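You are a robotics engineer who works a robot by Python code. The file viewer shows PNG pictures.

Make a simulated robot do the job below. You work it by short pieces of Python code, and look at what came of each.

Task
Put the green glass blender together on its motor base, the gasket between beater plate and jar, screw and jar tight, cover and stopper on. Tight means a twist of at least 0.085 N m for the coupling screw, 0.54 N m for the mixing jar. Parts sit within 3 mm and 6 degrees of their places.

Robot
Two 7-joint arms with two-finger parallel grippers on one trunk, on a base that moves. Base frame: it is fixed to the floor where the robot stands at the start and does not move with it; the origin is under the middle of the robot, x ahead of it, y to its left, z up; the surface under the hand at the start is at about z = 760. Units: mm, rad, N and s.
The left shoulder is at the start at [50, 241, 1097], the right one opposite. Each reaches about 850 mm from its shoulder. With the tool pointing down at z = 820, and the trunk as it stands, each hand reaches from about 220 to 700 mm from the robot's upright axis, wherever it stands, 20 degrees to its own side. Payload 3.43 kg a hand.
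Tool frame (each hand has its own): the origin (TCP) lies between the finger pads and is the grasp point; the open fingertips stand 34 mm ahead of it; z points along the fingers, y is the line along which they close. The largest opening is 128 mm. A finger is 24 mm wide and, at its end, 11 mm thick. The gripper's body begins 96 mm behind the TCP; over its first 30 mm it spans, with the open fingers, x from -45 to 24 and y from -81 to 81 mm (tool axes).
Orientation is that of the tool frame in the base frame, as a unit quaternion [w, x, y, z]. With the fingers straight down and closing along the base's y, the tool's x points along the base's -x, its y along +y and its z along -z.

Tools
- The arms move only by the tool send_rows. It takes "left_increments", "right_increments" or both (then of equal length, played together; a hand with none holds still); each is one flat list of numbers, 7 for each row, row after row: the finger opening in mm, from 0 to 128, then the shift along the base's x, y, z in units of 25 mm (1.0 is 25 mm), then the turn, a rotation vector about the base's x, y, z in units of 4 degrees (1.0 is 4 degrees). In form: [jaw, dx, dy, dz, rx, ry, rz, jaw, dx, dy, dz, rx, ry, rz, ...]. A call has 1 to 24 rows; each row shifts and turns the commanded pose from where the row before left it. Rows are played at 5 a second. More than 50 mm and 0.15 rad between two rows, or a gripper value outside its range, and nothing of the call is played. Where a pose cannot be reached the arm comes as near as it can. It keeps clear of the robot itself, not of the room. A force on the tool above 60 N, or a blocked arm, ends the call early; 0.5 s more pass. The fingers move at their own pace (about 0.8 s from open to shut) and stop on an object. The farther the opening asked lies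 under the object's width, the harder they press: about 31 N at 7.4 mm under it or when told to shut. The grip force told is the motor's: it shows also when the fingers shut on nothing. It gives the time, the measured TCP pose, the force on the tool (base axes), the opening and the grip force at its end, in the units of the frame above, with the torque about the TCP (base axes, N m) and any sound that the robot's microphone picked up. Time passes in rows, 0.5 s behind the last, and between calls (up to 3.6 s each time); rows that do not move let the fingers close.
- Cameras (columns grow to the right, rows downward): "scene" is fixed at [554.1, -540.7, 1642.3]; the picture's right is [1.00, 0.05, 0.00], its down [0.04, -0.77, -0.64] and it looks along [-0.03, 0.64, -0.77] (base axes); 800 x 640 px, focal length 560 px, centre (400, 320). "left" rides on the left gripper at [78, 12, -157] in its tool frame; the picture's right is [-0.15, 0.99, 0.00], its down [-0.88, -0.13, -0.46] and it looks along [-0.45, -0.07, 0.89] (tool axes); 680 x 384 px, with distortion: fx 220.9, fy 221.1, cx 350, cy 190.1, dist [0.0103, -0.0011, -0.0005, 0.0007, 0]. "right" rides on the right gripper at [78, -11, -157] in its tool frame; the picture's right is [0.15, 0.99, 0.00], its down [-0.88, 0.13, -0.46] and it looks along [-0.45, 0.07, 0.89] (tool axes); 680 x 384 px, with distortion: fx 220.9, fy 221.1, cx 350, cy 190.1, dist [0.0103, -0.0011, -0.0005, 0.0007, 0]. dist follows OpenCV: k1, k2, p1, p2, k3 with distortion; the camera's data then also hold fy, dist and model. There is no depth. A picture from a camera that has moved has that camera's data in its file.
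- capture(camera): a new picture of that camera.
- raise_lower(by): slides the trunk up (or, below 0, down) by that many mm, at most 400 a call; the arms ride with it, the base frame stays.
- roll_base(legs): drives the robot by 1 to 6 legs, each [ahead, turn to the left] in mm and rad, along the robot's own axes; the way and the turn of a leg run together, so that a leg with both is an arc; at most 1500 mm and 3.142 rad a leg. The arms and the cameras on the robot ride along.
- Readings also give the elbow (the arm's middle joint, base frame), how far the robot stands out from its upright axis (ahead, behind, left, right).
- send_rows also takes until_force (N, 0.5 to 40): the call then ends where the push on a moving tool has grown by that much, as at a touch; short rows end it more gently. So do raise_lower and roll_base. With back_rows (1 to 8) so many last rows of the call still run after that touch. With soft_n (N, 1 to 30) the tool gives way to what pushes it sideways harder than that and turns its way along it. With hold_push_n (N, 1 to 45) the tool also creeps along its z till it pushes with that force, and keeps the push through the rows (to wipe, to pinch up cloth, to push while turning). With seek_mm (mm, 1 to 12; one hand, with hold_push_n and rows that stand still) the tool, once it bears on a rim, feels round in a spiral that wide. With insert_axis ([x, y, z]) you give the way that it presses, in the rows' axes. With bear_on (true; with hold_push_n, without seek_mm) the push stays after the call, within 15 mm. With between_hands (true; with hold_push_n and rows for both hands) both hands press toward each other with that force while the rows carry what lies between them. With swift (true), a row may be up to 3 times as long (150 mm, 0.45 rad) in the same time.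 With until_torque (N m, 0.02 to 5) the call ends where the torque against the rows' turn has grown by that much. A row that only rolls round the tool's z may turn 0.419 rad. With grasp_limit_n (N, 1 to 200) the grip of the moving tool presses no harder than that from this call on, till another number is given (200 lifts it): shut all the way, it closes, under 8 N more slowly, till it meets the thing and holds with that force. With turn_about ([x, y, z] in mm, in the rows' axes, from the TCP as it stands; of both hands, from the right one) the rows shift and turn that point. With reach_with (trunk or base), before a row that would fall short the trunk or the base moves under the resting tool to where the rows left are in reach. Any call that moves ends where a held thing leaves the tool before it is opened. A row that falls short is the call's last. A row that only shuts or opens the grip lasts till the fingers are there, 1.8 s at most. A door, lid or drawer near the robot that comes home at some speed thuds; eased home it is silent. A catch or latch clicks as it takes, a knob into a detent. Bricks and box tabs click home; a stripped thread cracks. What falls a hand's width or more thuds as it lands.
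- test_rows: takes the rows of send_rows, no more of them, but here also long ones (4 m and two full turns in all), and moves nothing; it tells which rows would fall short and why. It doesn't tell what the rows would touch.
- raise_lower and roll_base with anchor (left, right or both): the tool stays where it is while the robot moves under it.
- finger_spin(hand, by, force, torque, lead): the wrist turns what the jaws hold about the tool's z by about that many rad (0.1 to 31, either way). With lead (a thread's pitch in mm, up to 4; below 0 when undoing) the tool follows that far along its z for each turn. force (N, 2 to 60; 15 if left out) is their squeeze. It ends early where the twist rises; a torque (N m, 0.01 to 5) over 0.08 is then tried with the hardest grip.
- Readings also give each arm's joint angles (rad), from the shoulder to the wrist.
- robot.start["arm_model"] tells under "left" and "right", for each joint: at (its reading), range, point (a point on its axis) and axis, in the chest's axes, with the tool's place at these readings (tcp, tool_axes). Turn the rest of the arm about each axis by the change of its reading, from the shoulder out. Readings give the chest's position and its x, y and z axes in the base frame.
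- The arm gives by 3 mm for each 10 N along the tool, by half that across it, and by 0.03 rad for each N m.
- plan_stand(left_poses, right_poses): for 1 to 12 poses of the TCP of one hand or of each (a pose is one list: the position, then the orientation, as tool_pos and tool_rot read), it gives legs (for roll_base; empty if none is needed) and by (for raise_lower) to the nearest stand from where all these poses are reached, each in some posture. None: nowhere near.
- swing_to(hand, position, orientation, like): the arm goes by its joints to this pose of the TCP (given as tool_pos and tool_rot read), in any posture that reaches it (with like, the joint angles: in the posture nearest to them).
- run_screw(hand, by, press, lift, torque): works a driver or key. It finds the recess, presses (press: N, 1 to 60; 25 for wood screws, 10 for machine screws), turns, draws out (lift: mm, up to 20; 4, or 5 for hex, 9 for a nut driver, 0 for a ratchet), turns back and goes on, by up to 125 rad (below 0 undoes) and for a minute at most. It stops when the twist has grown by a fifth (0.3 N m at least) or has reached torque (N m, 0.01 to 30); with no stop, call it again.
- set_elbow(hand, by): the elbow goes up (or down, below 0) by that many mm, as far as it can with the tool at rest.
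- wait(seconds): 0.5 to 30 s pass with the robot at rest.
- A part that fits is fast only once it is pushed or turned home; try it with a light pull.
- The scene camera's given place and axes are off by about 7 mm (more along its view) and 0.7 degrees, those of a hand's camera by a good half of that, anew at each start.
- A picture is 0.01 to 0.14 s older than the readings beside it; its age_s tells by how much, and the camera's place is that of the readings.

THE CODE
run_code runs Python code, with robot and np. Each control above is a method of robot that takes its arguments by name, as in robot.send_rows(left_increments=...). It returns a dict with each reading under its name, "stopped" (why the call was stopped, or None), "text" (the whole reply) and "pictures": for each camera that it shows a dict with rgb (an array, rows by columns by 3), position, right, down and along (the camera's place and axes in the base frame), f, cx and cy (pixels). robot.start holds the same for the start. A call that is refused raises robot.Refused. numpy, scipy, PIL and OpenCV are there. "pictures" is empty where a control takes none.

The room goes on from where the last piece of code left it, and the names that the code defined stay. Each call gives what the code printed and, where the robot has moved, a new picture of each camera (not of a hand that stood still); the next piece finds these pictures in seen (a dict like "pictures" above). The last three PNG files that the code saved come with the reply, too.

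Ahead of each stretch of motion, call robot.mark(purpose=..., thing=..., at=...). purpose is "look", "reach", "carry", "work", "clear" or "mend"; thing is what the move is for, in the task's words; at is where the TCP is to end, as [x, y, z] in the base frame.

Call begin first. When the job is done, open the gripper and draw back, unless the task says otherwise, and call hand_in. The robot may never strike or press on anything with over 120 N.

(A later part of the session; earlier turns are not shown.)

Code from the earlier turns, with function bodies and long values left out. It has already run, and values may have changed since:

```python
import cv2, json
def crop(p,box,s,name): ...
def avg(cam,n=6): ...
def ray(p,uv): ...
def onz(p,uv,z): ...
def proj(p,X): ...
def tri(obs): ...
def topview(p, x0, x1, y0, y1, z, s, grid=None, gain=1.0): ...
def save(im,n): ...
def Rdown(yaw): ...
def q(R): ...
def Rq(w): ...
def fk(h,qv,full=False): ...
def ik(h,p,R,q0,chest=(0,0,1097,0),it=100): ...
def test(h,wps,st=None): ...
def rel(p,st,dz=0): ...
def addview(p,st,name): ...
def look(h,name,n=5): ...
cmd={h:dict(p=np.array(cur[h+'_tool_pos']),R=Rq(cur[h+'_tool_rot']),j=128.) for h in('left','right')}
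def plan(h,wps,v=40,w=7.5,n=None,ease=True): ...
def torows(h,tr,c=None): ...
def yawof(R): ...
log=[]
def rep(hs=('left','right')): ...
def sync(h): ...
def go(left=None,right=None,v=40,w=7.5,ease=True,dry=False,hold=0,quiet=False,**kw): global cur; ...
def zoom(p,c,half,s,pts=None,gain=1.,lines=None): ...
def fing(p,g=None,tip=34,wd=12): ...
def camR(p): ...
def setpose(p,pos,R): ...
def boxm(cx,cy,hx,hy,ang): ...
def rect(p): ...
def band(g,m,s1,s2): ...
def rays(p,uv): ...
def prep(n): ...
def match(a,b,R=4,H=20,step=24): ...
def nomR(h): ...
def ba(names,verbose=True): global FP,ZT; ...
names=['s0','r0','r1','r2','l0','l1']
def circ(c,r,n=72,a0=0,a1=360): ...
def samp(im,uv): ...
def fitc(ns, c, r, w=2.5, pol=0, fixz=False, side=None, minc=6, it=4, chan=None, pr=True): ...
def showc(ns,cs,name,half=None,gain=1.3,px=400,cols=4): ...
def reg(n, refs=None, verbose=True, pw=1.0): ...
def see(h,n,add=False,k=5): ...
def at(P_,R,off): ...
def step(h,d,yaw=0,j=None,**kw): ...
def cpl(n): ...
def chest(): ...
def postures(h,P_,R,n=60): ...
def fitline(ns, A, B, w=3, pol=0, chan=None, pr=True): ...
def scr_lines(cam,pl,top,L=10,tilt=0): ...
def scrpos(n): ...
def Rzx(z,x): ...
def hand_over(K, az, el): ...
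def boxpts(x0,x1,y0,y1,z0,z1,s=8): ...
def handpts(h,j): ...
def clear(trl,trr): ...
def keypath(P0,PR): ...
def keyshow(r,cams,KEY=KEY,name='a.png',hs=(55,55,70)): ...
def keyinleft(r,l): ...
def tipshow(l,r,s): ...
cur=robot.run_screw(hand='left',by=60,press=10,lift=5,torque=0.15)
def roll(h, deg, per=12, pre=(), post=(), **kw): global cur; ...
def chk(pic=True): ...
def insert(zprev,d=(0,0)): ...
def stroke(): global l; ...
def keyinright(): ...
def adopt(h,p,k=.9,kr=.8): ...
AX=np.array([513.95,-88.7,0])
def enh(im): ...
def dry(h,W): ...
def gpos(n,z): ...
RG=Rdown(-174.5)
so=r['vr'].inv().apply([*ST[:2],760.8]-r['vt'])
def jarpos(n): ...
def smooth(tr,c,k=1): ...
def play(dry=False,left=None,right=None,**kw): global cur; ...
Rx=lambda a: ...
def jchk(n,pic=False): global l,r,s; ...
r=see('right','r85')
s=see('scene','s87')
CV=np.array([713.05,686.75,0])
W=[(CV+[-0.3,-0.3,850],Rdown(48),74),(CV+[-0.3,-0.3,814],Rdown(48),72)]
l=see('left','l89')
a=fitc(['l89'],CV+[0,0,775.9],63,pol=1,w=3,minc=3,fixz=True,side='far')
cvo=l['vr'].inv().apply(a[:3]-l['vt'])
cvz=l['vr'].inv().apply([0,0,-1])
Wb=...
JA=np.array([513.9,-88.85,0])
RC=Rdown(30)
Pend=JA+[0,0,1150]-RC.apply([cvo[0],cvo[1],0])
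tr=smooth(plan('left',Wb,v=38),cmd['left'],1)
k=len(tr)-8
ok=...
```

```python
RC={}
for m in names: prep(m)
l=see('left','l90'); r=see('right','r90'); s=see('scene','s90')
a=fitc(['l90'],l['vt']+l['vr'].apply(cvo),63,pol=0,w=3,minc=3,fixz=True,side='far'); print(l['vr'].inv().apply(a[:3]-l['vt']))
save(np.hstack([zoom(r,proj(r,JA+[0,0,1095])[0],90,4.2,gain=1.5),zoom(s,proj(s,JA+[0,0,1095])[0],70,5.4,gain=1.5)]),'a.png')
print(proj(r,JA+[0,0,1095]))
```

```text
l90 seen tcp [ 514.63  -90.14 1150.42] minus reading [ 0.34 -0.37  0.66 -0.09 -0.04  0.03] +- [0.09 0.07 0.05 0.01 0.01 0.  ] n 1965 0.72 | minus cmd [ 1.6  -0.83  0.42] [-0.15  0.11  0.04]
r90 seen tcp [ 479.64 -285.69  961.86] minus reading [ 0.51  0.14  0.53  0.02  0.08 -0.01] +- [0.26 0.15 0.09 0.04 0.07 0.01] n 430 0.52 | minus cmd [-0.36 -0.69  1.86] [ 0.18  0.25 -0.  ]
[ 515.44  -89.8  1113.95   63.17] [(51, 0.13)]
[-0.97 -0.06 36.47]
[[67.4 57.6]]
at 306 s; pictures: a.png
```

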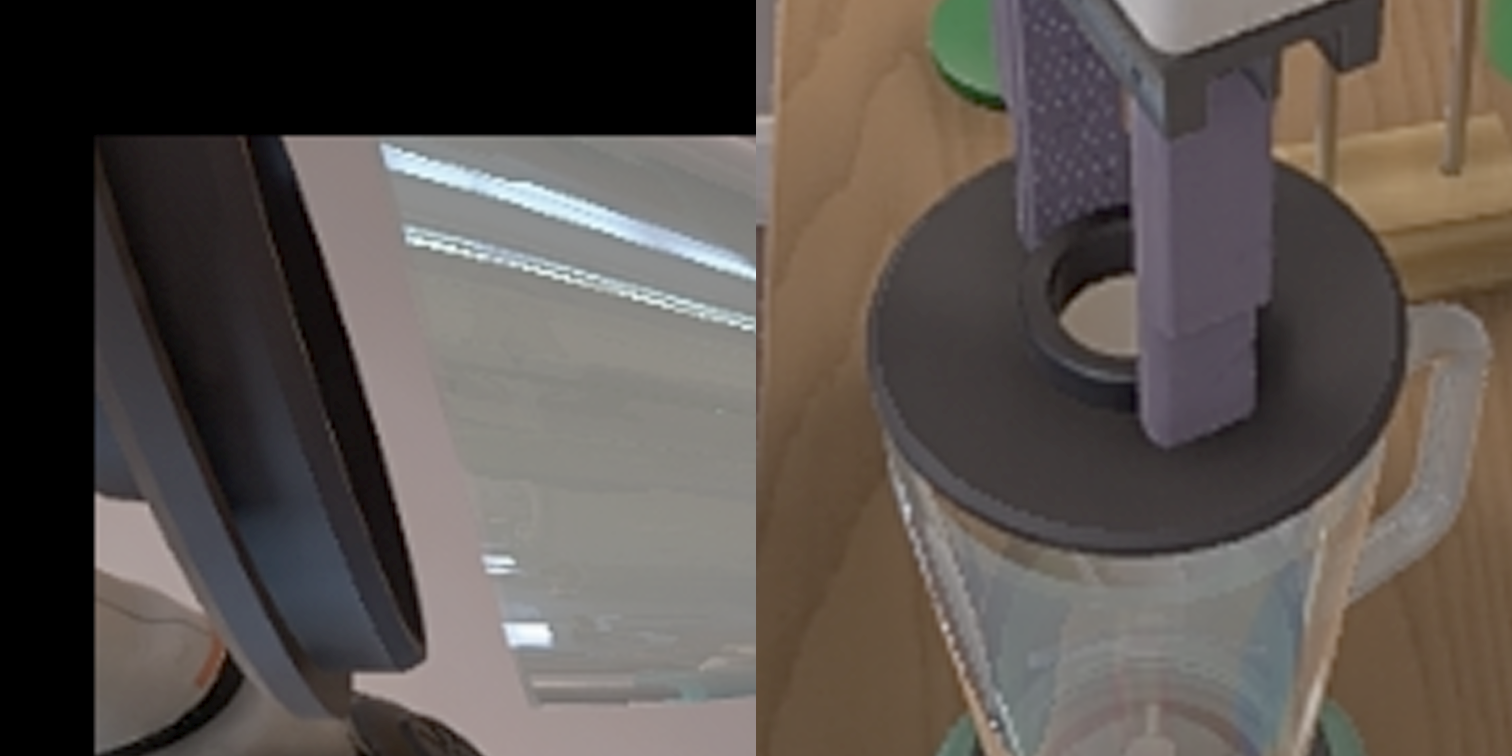

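```python
def sideview(p,c,u0,u1,z0,z1,sc=8,gain=1.5,grid=10):
    d=(c-p['position']); d[2]=0; d/=np.linalg.norm(d); e=np.array([d[1],-d[0],0])
    U,Z=np.meshgrid(np.arange(u0,u1,1/sc),np.arange(z1,z0,-1/sc))
    X=np.r_[c[:2],0]+U[...,None]*e+Z[...,None]*np.array([0,0,1.])
    uv=proj(p,X.reshape(-1,3)).reshape(*U.shape,2).astype(np.float32)
    im=cv2.remap(np.asarray(p['rgb'],np.float32),uv[...,0]-.5*0,uv[...,1]-.5*0,cv2.INTER_CUBIC)
    im=np.ascontiguousarray((255*(np.clip(im,0,255)/255)**(1/gain)).astype(np.uint8))
    for z in range(int(np.ceil(z0/grid)*grid),int(z1),grid):
        y=int((z1-z)*sc); cv2.putText(im,str(z),(0,y+4),0,.45,(255,255,0),1)
        for u in range(int(np.ceil(u0/grid)*grid),int(u1),grid): cv2.circle(im,(int((u-u0)*sc),y),1,(255,255,0),-1)
    for u in range(int(np.ceil(u0/grid)*grid),int(u1),grid): cv2.putText(im,str(u),(int((u-u0)*sc)-10,12),0,.45,(255,255,0),1)
    return im
save(sideview(r,JA.copy(),-80,70,1060,1140),'a.png')
```

```text
at 306 s; pictures: a.png
```

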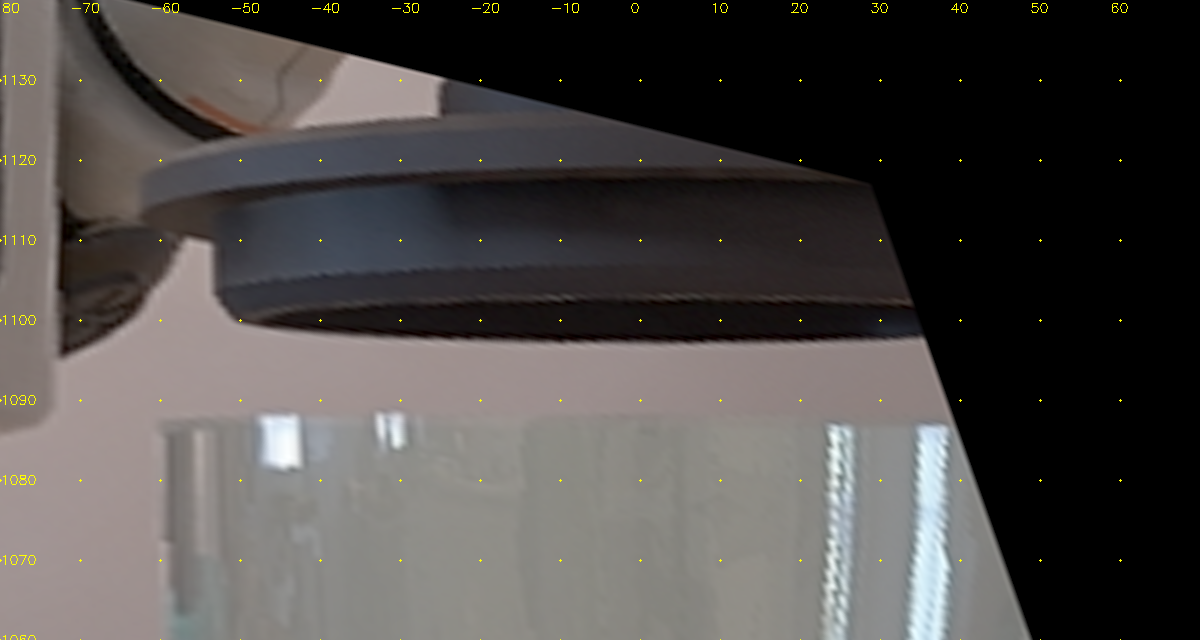

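```python
P=cmd['left']['p']+[-1.0,0.7,0]
ok=go(left=[(np.r_[P[:2],1141],),(np.r_[P[:2],1121],)],v=3.5,ease=False,until_force=7)
l=see('left','l91'); r=see('right','r91')
a=fitc(['l91'],l['vt']+l['vr'].apply(cvo),63,pol=0,w=3,minc=3,fixz=True,side='far'); print(l['vr'].inv().apply(a[:3]-l['vt']))
save(sideview(r,JA.copy(),-80,70,1050,1130),'a.png')
```

```text
left pos [ 512.7  -89.1 1127.4] err [ 0.67 -0.49  6.4 ] rerr [-0.03  0.11 -0.09] yaw 29.9 
  F [-0.2, -0.5, 0.7] M [0.05, -0.03, 0.03] gap 51.8 grip 31.4 q [2.058, -0.15, -1.506, 1.197, -1.112, 1.724, -1.019] elbow [502.0, 207.3, 1305.4]
t 308.4 stopped stopped in row 9 (left hand): the force on the tool changed by as much as was asked; the commanded pose now lies on the row's line, as far along as the tool got chest [158.9, 98.7, 1165.6] {"left joints allow a turn about the tool's z of": [1.92, -4.014], 'stopped in row 9 (left hand)': "the force on the tool changed by as much as was asked; the commanded pose now lies on the row's line, as far along as the tool got"}
l91 seen tcp [ 512.92  -89.08 1127.65] minus reading [-0.11  0.02 -0.1  -0.09 -0.04  0.04] +- [0.08 0.07 0.05 0.01 0.01 0.  ] n 1942 0.68 | minus cmd [ 0.89 -0.46  6.65] [-0.15  0.08  0.06]
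r91 seen tcp [ 479.47 -285.79  961.65] minus reading [ 0.41  0.09  0.45  0.03  0.08 -0.01] +- [0.26 0.15 0.09 0.04 0.07 0.01] n 428 0.56 | minus cmd [-0.53 -0.79  1.65] [0.2  0.26 0.  ]
[ 513.74  -88.77 1091.19   63.2 ] [(54, 0.14)]
[-0.96 -0.08 36.47]
at 308 s; pictures: scene, left, a.png
```

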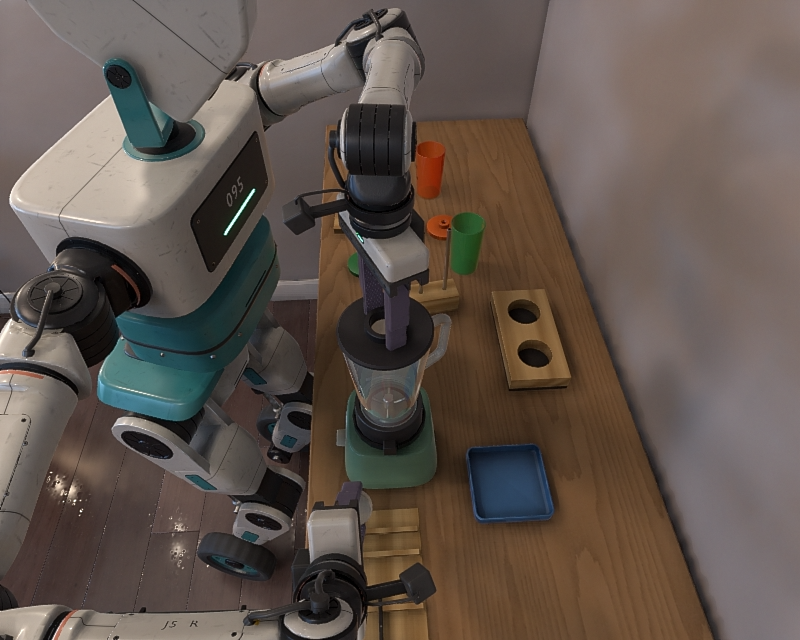

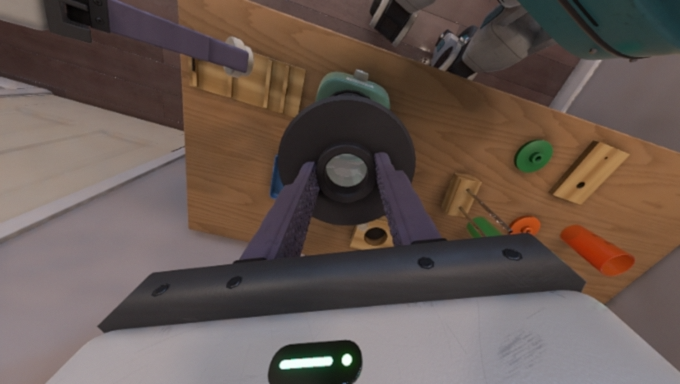

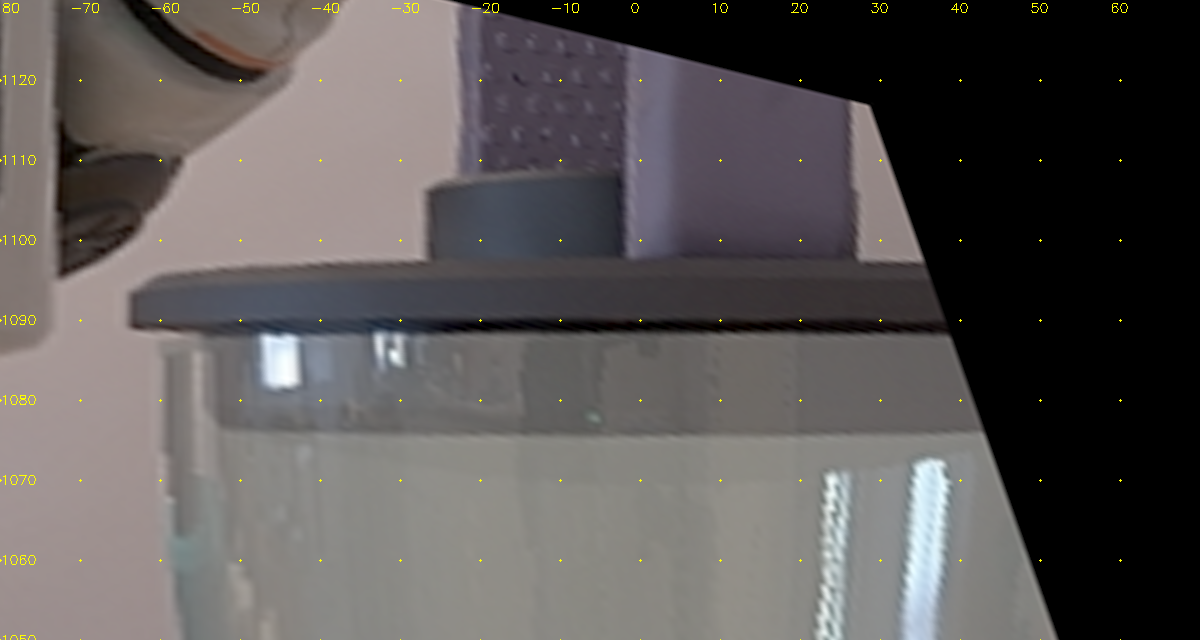

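```python
robot.mark(purpose='work',thing='cover',at=[513,-89,1125])
cmd['left']['p'][2]=l['vt'][2]
ok=go(left=[(None,)],hold=6,hold_push_n=25)
print(cur['text'][-600:])
l=see('left','l92'); r=see('right','r92')
a=fitc(['l92'],l['vt']+l['vr'].apply(cvo),63,pol=0,w=3,minc=3,fixz=True,side='far'); print(l['vr'].inv().apply(a[:3]-l['vt']))
save(sideview(r,JA.copy(),-80,70,1050,1130),'a.png')
```

```text
left pos [ 513.2  -89.1 1125.9] err [ 1.17 -0.49 -1.75] rerr [-0.25  0.05  0.13] yaw 30.1 
  F [4.4, -0.7, 24.0] M [0.33, 0.04, -0.06] gap 51.8 grip 31.2 q [2.054, -0.15, -1.508, 1.197, -1.117, 1.723, -1.018] elbow [503.5, 206.3, 1308.7]
t 310.0 stopped None chest [157.2, 98.5, 1163.6] {'left_mean force': [2.53, -1.53, 19.57], 'right_mean force': [-0.02, -0.13, -0.09], "left joints allow a turn about the tool's z of": [1.92, -3.84], 'heard': 'snap'}
16]
right_contact_force: [0.4, -0.4, 0.4]
right_mean force: [-0.02, -0.13, -0.09]
right_moment: [0.05, -0.01, 0.03]
right_finger_gap: 44.7
right_grasp_force: 31.3
right_joint angles: [1.368, 1.361, -1.449, 1.642, -0.827, 1.466, -0.089]
right_elbow: [178.3, -455.4, 1151.1]
left joints allow a turn about the tool's z of: [1.92, -3.84]
trunk travel left (down, up): [-336.0, 65.0]
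robot x, y, heading: [157.9, 100.7, -0.198]
stands out: [512.0, 280.0, 299.0, 596.0]
chest position: [157.2, 98.5, 1163.6]
chest axes: [[0.98, -0.1989, 0.001], [0.1989, 0.98, -0.0002], [-0.0009, 0.0004, 1.0]]
heard: snap
l92 seen tcp [ 513.24  -89.03 1126.43] minus reading [ 0.09 -0.04  0.08  0.   -0.12 -0.01] +- [0.08 0.07 0.05 0.01 0.01 0.  ] n 1933 0.69 | minus cmd [ 1.21 -0.42 -1.22] [-0.17 -0.03  0.15]
r92 seen tcp [ 479.04 -285.47  961.9 ] minus reading [ 0.51  0.14  0.52  0.06  0.03 -0.03] +- [0.26 0.16 0.09 0.04 0.07 0.01] n 424 0.55 | minus cmd [-0.96 -0.47  1.9 ] [0.16 0.23 0.  ]
[ 514.11  -88.75 1089.97   63.2 ] [(53, 0.21)]
[-0.94 -0.09 36.47]
at 310 s; pictures: scene, a.png
```

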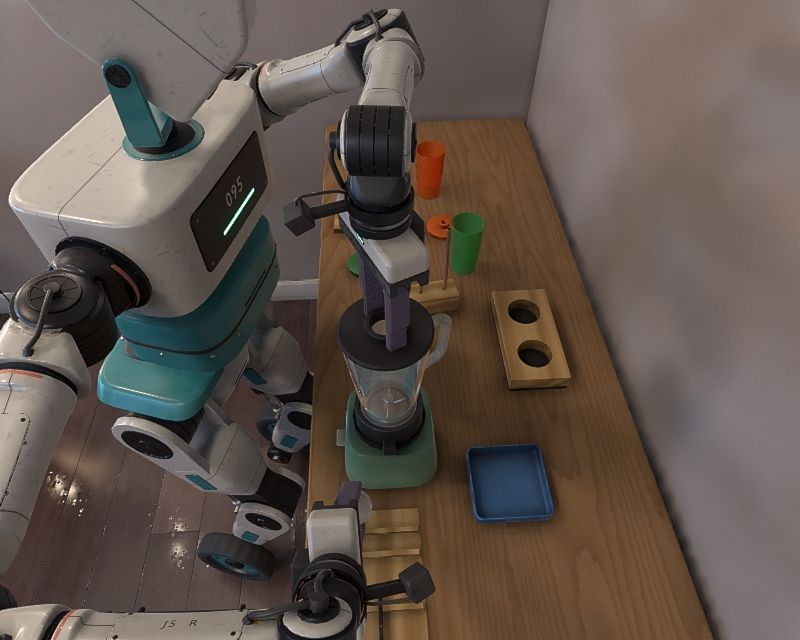

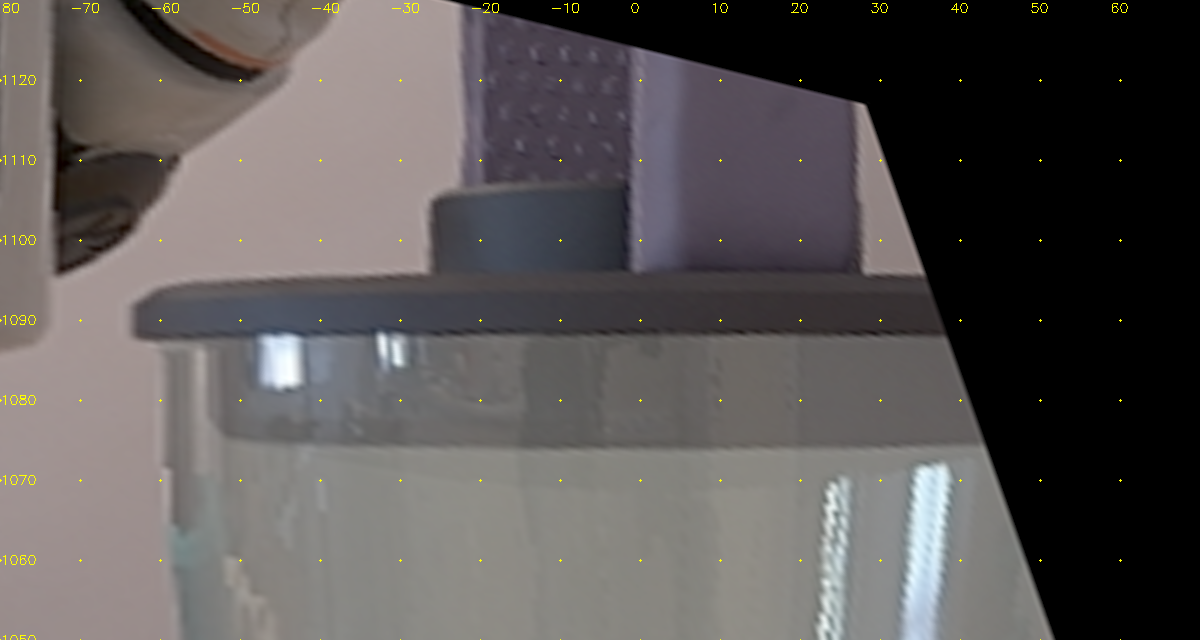

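```python
for i,(c,rp) in enumerate(log):
    for h in ('left','right'):
        if abs(rp[h+'_contact_force'][2])>11 and rp[h+'_contact_force'][2]>0:
            for k in range(i,min(i+3,len(log))):
                c2,r2=log[k]; print(k,h,'t',r2['time_s'],'cmd z %.1f'%c2[h]['p'][2],'z',r2[h+'_tool_pos'][2],'F',r2[h+'_contact_force'],'gap',r2[h+'_finger_gap'],r2.get('heard'),(r2['stopped'] or '')[:30])
            print()
```

```text
8 right t 20.5 cmd z 904.6 z 904.6 F [-1.8, -2.1, 11.4] gap 35.5 None 
9 right t 21.7 cmd z 904.6 z 904.6 F [0.6, 0.3, -0.4] gap 50.4 None 
10 right t 24.1 cmd z 950.0 z 944.1 F [-0.8, -0.9, 0.4] gap 40.5 None 

56 left t 216.2 cmd z 913.9 z 921.5 F [2.2, 4.3, 19.5] gap 103.8 None 
57 left t 217.0 cmd z 921.9 z 920.9 F [0.0, -0.5, 0.5] gap 123.6 None 
58 left t 221.5 cmd z 862.3 z 858.6 F [0.4, 0.5, 0.3] gap 30.6 None 

86 left t 310.0 cmd z 1127.7 z 1125.9 F [4.4, -0.7, 24.0] gap 51.8 snap
at 310 s; pictures: none, as the robot has not moved
```

```python
cmd['left']['p'][2]=l['vt'][2]-7.4
ok=step('left',[0,0,8.4],v=4.3,ease=False,hold=3)
l=see('left','l93')
```

```text
left pos [ 513.   -89.1 1126. ] err [ 0.97 -0.49 -1.43] rerr [-0.22 -0.06  0.13] yaw 30.1 
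  F [3.7, -0.5, 5.4] M [0.1, -0.04, 0.02] gap 51.9 grip 31.2 q [2.056, -0.15, -1.506, 1.203, -1.117, 1.723, -1.012] elbow [503.5, 206.3, 1308.7]
t 311.1 stopped None chest [157.5, 98.5, 1164.2] {'left_mean force': [3.26, -0.22, 6.46], 'right_mean force': [-0.1, -0.05, -0.4], "left joints allow a turn about the tool's z of": [1.92, -4.014]}
l93 seen tcp [ 513.    -88.98 1126.49] minus reading [ 0.08  0.    0.06 -0.01 -0.08 -0.01] +- [0.08 0.07 0.05 0.01 0.01 0.  ] n 1933 0.68 | minus cmd [ 0.98 -0.37 -0.94] [-0.16 -0.08  0.15]
at 311 s; pictures: scene
```

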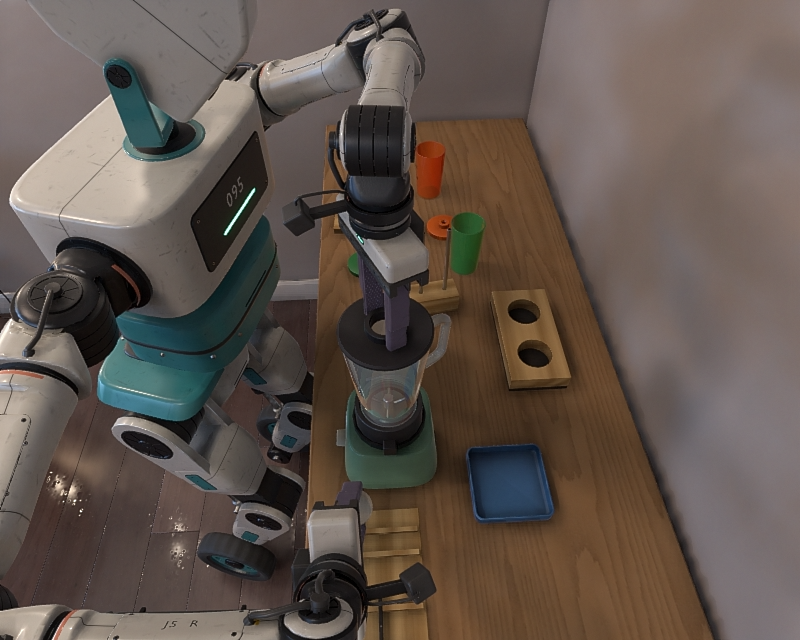

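```python
cmd['left']['p'][2]=l['vt'][2]-2.7
ok=step('left',[0,0,4.2],v=4.3,ease=False,hold=3)
l=see('left','l94'); r=see('right','r94')
a=fitc(['l94'],l['vt']+l['vr'].apply(cvo),63,pol=0,w=3,minc=3,fixz=True,side='far'); print(l['vr'].inv().apply(a[:3]-l['vt']))
b=fitc(['l94'],l['vt']+l['vr'].apply([-1,0,21]),26.3,pol=-1,w=2,minc=1,fixz=True,side='far')
save(sideview(r,JA.copy(),-80,70,1050,1130),'a.png')
save(zoom(l,proj(l,b[:3])[0],50,8,gain=2.2,lines=[proj(l,circ(np.r_[a[:2],b[2]],19.4)),proj(l,circ(np.r_[a[:2],b[2]],26.3))]),'b.png')
```

```text
left pos [ 513.   -89.5 1126. ] err [ 0.97 -0.89 -1.99] rerr [-0.11 -0.03  0.13] yaw 30.1 
  F [2.0, 2.2, -2.7] M [0.04, -0.1, 0.04] gap 51.9 grip 31.0 q [2.056, -0.152, -1.506, 1.197, -1.117, 1.724, -1.014] elbow [502.5, 206.9, 1305.8]
t 312.0 stopped None chest [157.7, 98.5, 1164.2] {'left_mean force': [1.54, 1.83, -2.69], 'right_mean force': [0.2, 0.06, -0.39], "left joints allow a turn about the tool's z of": [1.92, -3.84]}
l94 seen tcp [ 513.    -89.41 1126.54] minus reading [ 0.18 -0.1   0.1  -0.03 -0.05 -0.01] +- [0.08 0.07 0.05 0.01 0.01 0.  ] n 1949 0.68 | minus cmd [ 0.97 -0.8  -1.45] [-0.06 -0.05  0.15]
r94 seen tcp [ 480.01 -285.76  962.08] minus reading [ 0.08  0.83  1.17  0.11  0.07 -0.07] +- [0.26 0.15 0.09 0.04 0.06 0.01] n 431 0.5 | minus cmd [ 0.01 -0.76  2.08] [0.19 0.31 0.  ]
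[ 513.86  -89.03 1090.08   63.21] [(53, 0.18)]
[-0.93 -0.05 36.47]
[ 514.26  -88.61 1105.54   25.63] [(41, 0.26)]
at 312 s; pictures: scene, a.png, b.png
```

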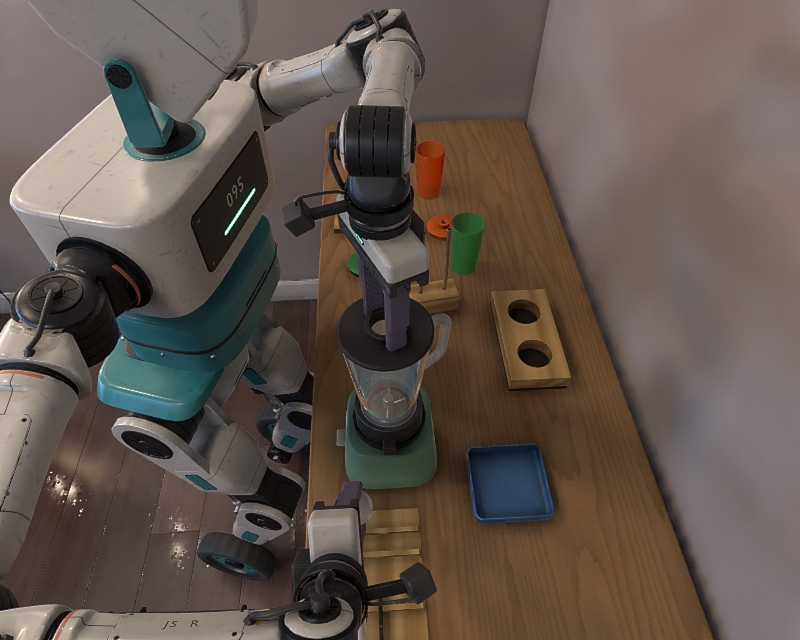

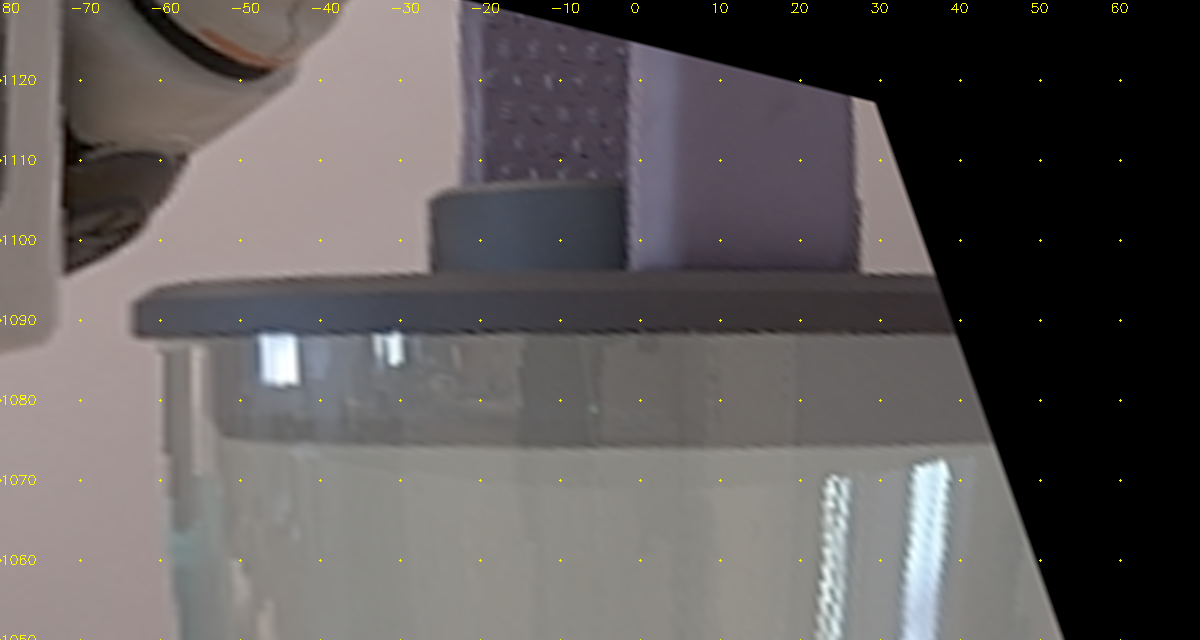

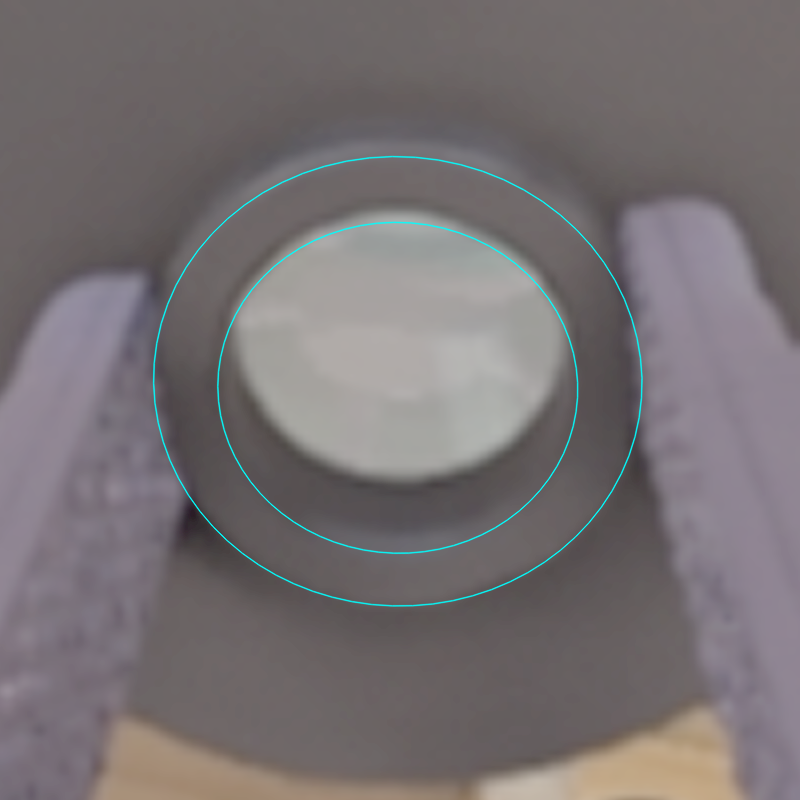

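```python
NA=np.array([513.9,-88.85,0]); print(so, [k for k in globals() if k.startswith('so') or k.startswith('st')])
pl=cmd['left']['p']
Wl=[(pl+[0,0,35],None,80),((505,-20,1170),Rdown(20),80),((485,140,1125),Rdown(5),80)]
PS=NA+[0,0,1166]-RG.apply([so[0],so[1],0])
Wr=[((488,-275,1090),Rx(25)*RG),((500,-215,1175),Rx(8)*RG),((512,-110,1185),RG),(PS,RG)]
trr=smooth(plan('right',Wr,v=32),cmd['right'],1); trl=smooth(plan('left',Wl,v=28),cmd['left'],1)
trl+= [trl[-1]]*(len(trr)-len(trl))
print(len(trl),len(trr),clear(trl,trr)); print(np.array([np.r_[a_[0],b_[0]] for a_,b_ in zip(trl,trr)]).round())
play(True,left=trl,right=trr)
dry('right',Wr+[(PS+[0,0,-35],)])
```

```text
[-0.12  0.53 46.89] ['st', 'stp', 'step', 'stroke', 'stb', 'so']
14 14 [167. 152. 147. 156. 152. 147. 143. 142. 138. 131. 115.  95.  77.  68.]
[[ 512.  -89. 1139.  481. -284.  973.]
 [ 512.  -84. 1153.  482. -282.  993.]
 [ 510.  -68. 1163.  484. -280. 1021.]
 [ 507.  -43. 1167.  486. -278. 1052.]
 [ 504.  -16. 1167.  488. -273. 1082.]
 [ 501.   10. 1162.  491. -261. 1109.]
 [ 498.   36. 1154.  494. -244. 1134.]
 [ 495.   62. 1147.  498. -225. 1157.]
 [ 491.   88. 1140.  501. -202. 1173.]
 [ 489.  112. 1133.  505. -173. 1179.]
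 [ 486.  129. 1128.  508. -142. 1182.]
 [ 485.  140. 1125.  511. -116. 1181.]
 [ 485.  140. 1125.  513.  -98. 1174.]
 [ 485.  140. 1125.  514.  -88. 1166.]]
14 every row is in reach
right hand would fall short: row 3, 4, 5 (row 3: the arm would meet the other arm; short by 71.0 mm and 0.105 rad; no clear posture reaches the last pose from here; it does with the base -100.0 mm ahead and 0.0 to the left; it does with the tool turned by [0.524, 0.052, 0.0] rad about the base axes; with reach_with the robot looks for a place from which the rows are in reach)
at 312 s; pictures: scene
```

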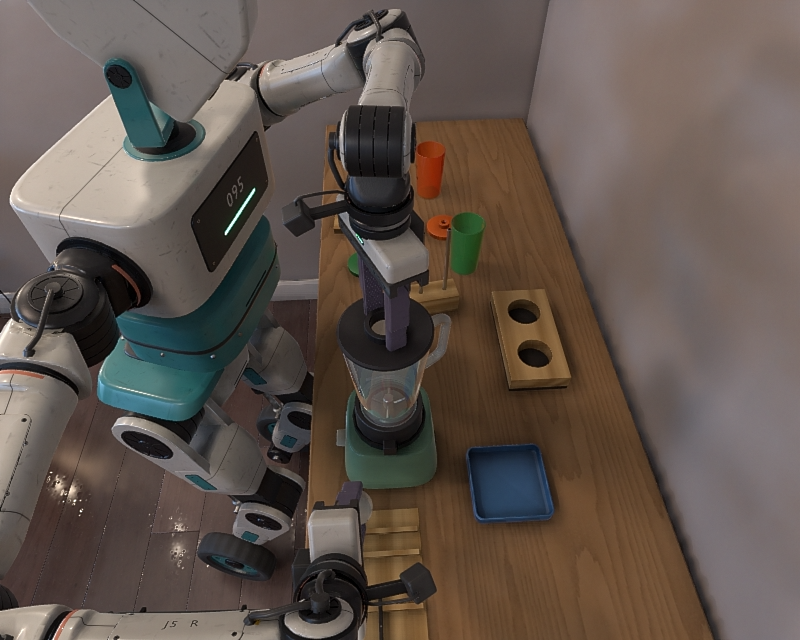

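```python
robot.mark(purpose='clear',thing='cover',at=[485,165,1120])
ok=go(left=[(None,None,80)],quiet=True); print(cur['left_finger_gap'],cur['left_contact_force'])
Wl[-1]=((485,165,1120),Rdown(5),80)
trl=smooth(plan('left',Wl,v=28),cmd['left'],1)
robot.mark(purpose='carry',thing='stopper',at=[514,-88.5,1143])
if play(True,left=trl,right=trr):
    ok=play(left=trl,right=trr)
    l=see('left','l95'); r=see('right','r95'); s=see('scene','s95')
    print('plug - neck',r['vt']+r['vr'].apply(so)-NA, r['vr'].apply([0,0,1]))
    a=fitc(['r95'],NA+[0,0,1090],63.1,pol=0,w=3,minc=3,fixz=True,side='far')
    X=NA+[0,0,1112]
    save(np.hstack([zoom(r,proj(r,X)[0],45,5.5,gain=1.8),zoom(l,proj(l,X)[0],45,5.5,gain=1.8),zoom(s,proj(s,X)[0],45,5.5,gain=1.8)]),'a.png')
```

```text
79.9 [-0.4, 0.6, -0.1]
14 every row is in reach
left pos [ 485.   164.8 1119.1] err [ 0.  -0.2 -0.9] rerr [-0.23  0.1  -0.19] yaw 4.8 
  F [0.7, -0.3, -0.2] M [-0.01, -0.01, 0.02] gap 79.9 grip 0.1 q [2.044, 0.684, -1.393, 2.105, -1.0, 1.768, -1.344] elbow [508.5, 457.7, 1284.7]
right pos [ 513.2  -87.  1168. ] err [-0.77  1.31  2.  ] rerr [ 0.45  0.14 -0.46] yaw -175.0 
  F [0.6, 0.4, 1.1] M [0.03, -0.01, 0.0] gap 44.7 grip 31.0 q [2.208, 0.534, -1.597, 1.705, -0.976, 1.775, 0.941] elbow [349.4, -327.2, 1331.1]
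t 316.4 stopped None chest [157.4, 98.4, 1164.5] {"left joints allow a turn about the tool's z of": [1.745, -4.887], "right joints allow a turn about the tool's z of": [2.618, -4.014]}
l95 seen tcp [ 484.37  165.1  1117.91] minus reading [-0.65 -0.34 -0.65 -0.02 -0.03 -0.06] +- [0.06 0.06 0.04 0.   0.01 0.  ] n 2175 0.73 | minus cmd [-0.63  0.1  -2.09] [-0.18  0.02 -0.19]
r95 seen tcp [ 514.14  -86.61 1167.14] minus reading [ 1.31  0.64 -0.67 -0.07 -0.06  0.07] +- [0.2  0.1  0.05 0.01 0.03 0.  ] n 1622 0.63 | minus cmd [0.17 1.7  1.14] [ 0.35 -0.01 -0.36]
plug - neck [   0.17    1.99 1120.25] [ 0.    0.01 -1.  ]
[ 514.98  -88.46 1090.     62.72] [(53, 0.45)]
at 316 s; pictures: scene, right, left, a.png
```

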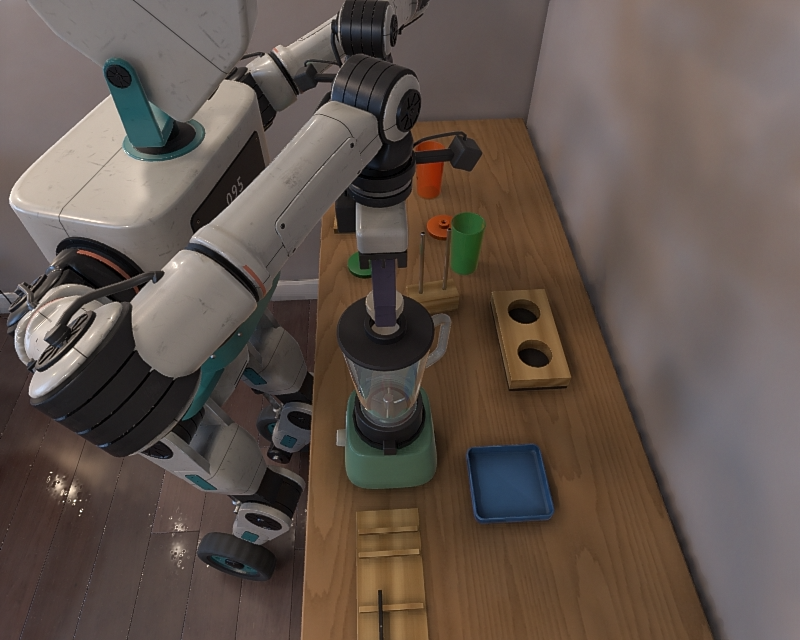

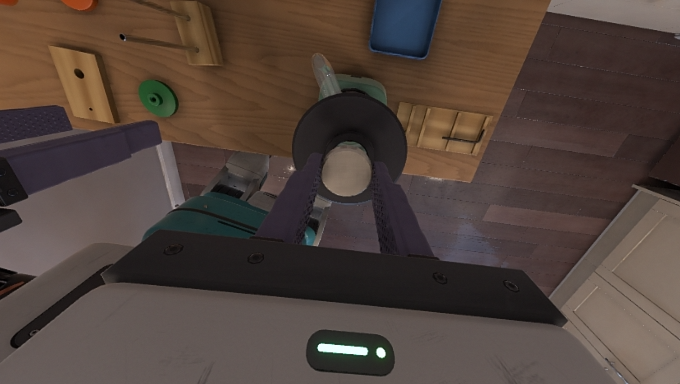

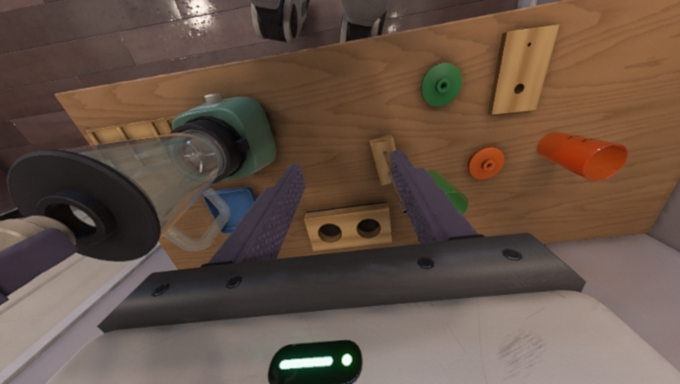

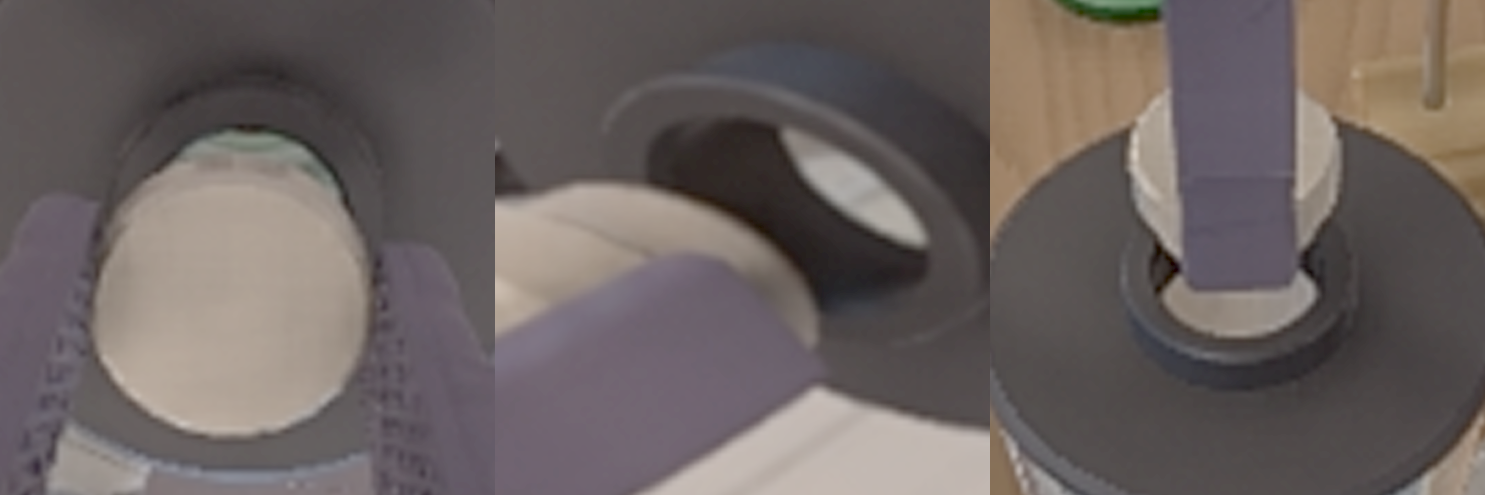

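```python
a=fitc(['r95'],NA+[0,0,1090],63.1,pol=1,w=3,minc=8,fixz=True,side='far')
a2=fitc(['r95'],NA+[0,0,1088],63.1,pol=1,w=3,minc=8,fixz=True,side='near')
b=fitc(['r95'],NA+[0,0,1104.5],19.4,pol=-1,w=3,minc=15,fixz=True,side='near')
c_=fitc(['r95'],r['vt']+r['vr'].apply([0,0.3,23.6]),22.5,pol=-1,w=2,minc=8,fixz=True,side='far'); print('cap in tool',r['vr'].inv().apply(c_[:3]-r['vt']))
a3=fitc(['l95'],NA+[0,0,1090],63.1,pol=1,w=3,minc=5,fixz=True,side='far')
L=[circ(NA+[0,0,1087],63.1),circ(NA+[0,0,1091],63.1),circ(NA+[0,0,1104.5],26.3),circ(NA+[0,0,1104.5],19.4),circ(r['vt']+r['vr'].apply(so),18)]
uv=proj(r,NA+[0,0,1095])[0]
save(np.hstack([zoom(r,uv,64,5.8,gain=2.2),zoom(r,uv,64,5.8,gain=2.2,lines=[proj(r,x) for x in L])]),'a.png')
```

```text
[ 514.99  -88.36 1090.     62.65] [(49, 0.34)]
[ 513.83  -88.44 1088.     63.07] [(14, 0.1)]
[ 514.09  -88.23 1104.5    19.24] [(30, 0.17)]
[ 512.92  -86.62 1143.54   21.98] [(43, 0.18)]
cap in tool [-1.22  0.04 23.6 ]
[ 515.65  -92.12 1090.     61.54] [(31, 0.29)]
at 316 s; pictures: a.png
```

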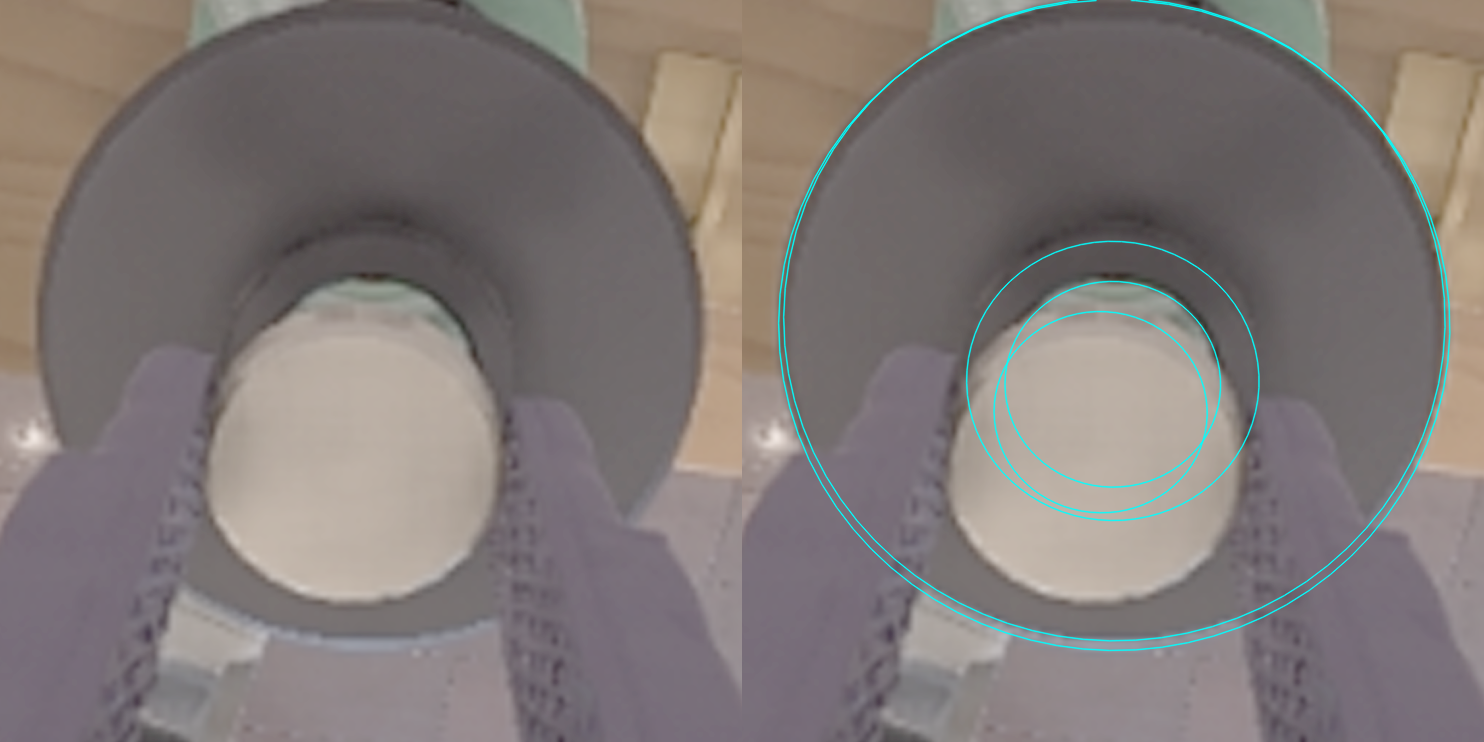

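```python
NR=np.array([514.1,-88.35,0]); so2=np.array([-0.4,0.35,46.9])
ok=step('right',[0.2,-1.1,-11],v=4,ease=False)
def schk(n):
    global l,r,s
    r=see('right','r'+n); l=see('left','l'+n); s=see('scene','s'+n)
    print('plug - neck',r['vt']+r['vr'].apply(so2)-NR, r['vr'].apply([0,0,100]))
    fitc(['r'+n],NA+[0,0,1088],63.1,pol=1,w=3,minc=8,fixz=True,side='near'); fitc(['r'+n],NA+[0,0,1090],63.1,pol=1,w=3,minc=8,fixz=True,side='far')
    c_=fitc(['r'+n],r['vt']+r['vr'].apply([0,0.3,23.6]),22.5,pol=-1,w=2,minc=8,fixz=True,side='far',pr=False); print('cap in tool',r['vr'].inv().apply(c_[:3]-r['vt']),c_[3])
    X=NA+[0,0,1112]
    save(np.hstack([zoom(r,proj(r,X)[0],45,5.5,gain=1.8),zoom(l,proj(l,X)[0],45,5.5,gain=1.8),zoom(s,proj(s,X)[0],45,5.5,gain=1.8)]),'a.png')
schk('96')
```

```text
right pos [ 512.7  -88.3 1156. ] err [-1.47  1.11  1.  ] rerr [ 0.11  0.12 -0.34] yaw -174.8 
  F [-0.3, 0.0, -0.4] M [-0.02, 0.01, 0.0] gap 44.7 grip 31.0 q [2.192, 0.543, -1.606, 1.733, -0.993, 1.759, 0.948] elbow [351.9, -330.4, 1325.8]
t 317.3 stopped None chest [157.4, 98.4, 1164.5] {"right joints allow a turn about the tool's z of": [2.618, -4.014]}
r96 seen tcp [ 514.12  -88.17 1155.89] minus reading [ 0.44  0.8   0.18 -0.03  0.03  0.03] +- [0.19 0.1  0.05 0.01 0.03 0.  ] n 1564 0.62 | minus cmd [-0.05  1.24  0.89] [ 0.05  0.03 -0.33]
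l96 seen tcp [ 484.34  165.   1117.85] minus reading [-0.79 -0.34 -0.64 -0.   -0.02 -0.04] +- [0.06 0.06 0.04 0.01 0.01 0.  ] n 2176 0.72 | minus cmd [-0.66  0.   -2.15] [-0.15  0.05 -0.16]
plug - neck [  -0.37   -0.17 1108.99] [  -0.06    0.08 -100.  ]
[ 514.28  -88.54 1088.     62.85] [(14, 0.09)]
[ 514.95  -88.42 1090.     62.75] [(47, 0.29)]
cap in tool [-1.29  0.08 23.6 ] 21.923687734259765
at 317 s; pictures: scene, right, a.png
```

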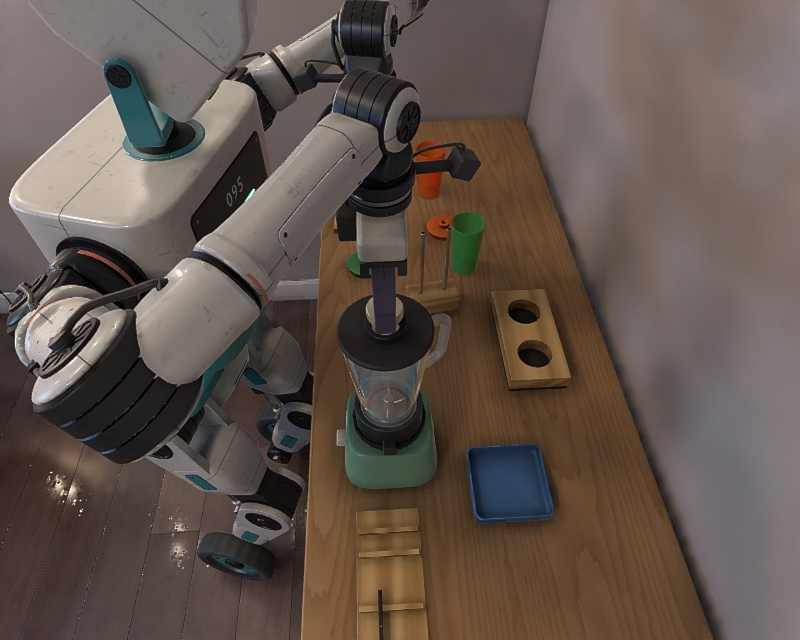

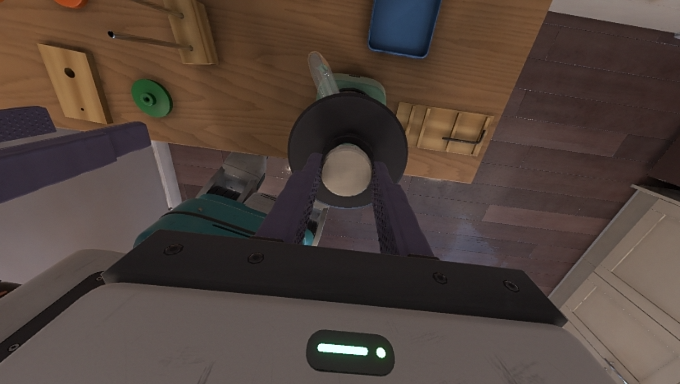

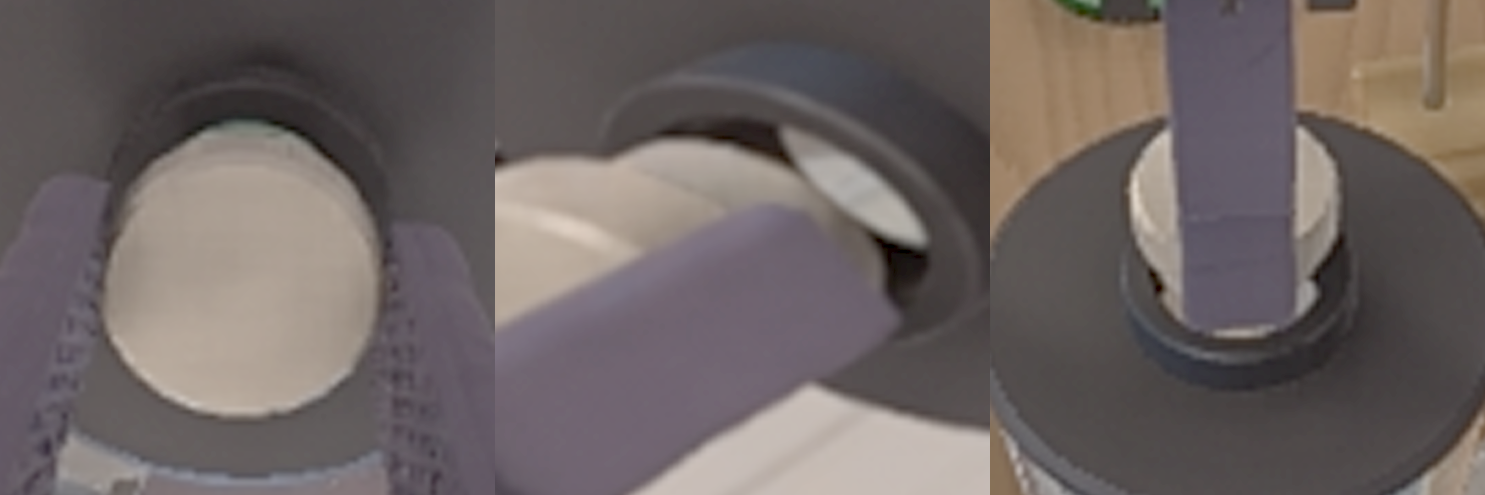

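```python
P=cmd['right']['p']+[0.4,0,0]
ok=go(right=[(np.r_[P[:2],1152],),(np.r_[P[:2],1136],)],v=3,ease=False,until_force=5)
schk('97')
```

```text
right pos [ 512.5  -89.1 1140.3] err [-2.07  0.31  4.3 ] rerr [ 0.24 -0.22 -0.23] yaw -174.7 
  F [0.5, 0.6, 0.9] M [0.01, 0.0, -0.01] gap 44.7 grip 30.7 q [2.168, 0.557, -1.614, 1.773, -1.018, 1.726, 0.958] elbow [351.8, -336.4, 1319.8]
t 319.5 stopped stopped in row 7 (right hand): the force on the tool changed by as much as was asked; the commanded pose now lies on the row's line, as far along as the tool got chest [157.4, 98.4, 1164.4] {"right joints allow a turn about the tool's z of": [2.618, -4.014], 'heard': 'snap', 'stopped in row 7 (right hand)': "the force on the tool changed by as much as was asked; the commanded pose now lies on the row's line, as far along as the tool got"}
r97 seen tcp [ 513.83  -88.58 1140.36] minus reading [ 0.82  0.14  0.31 -0.06 -0.01 -0.04] +- [0.18 0.1  0.05 0.01 0.03 0.  ] n 1536 0.63 | minus cmd [-0.74  0.83  4.36] [ 0.18 -0.24 -0.3 ]
l97 seen tcp [ 484.33  165.1  1117.83] minus reading [-0.79 -0.3  -0.66 -0.01 -0.01 -0.04] +- [0.06 0.06 0.04 0.   0.01 0.  ] n 2195 0.71 | minus cmd [-0.67  0.1  -2.17] [-0.15  0.05 -0.15]
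plug - neck [  -0.44   -0.47 1093.46] [   0.42    0.3  -100.  ]
[ 513.01  -88.72 1088.     63.67] [(13, 0.1)]
[ 514.57  -88.58 1090.     62.77] [(47, 0.36)]
cap in tool [-1.24  0.03 23.6 ] 21.89732537435159
at 319 s; pictures: scene, right, a.png
```

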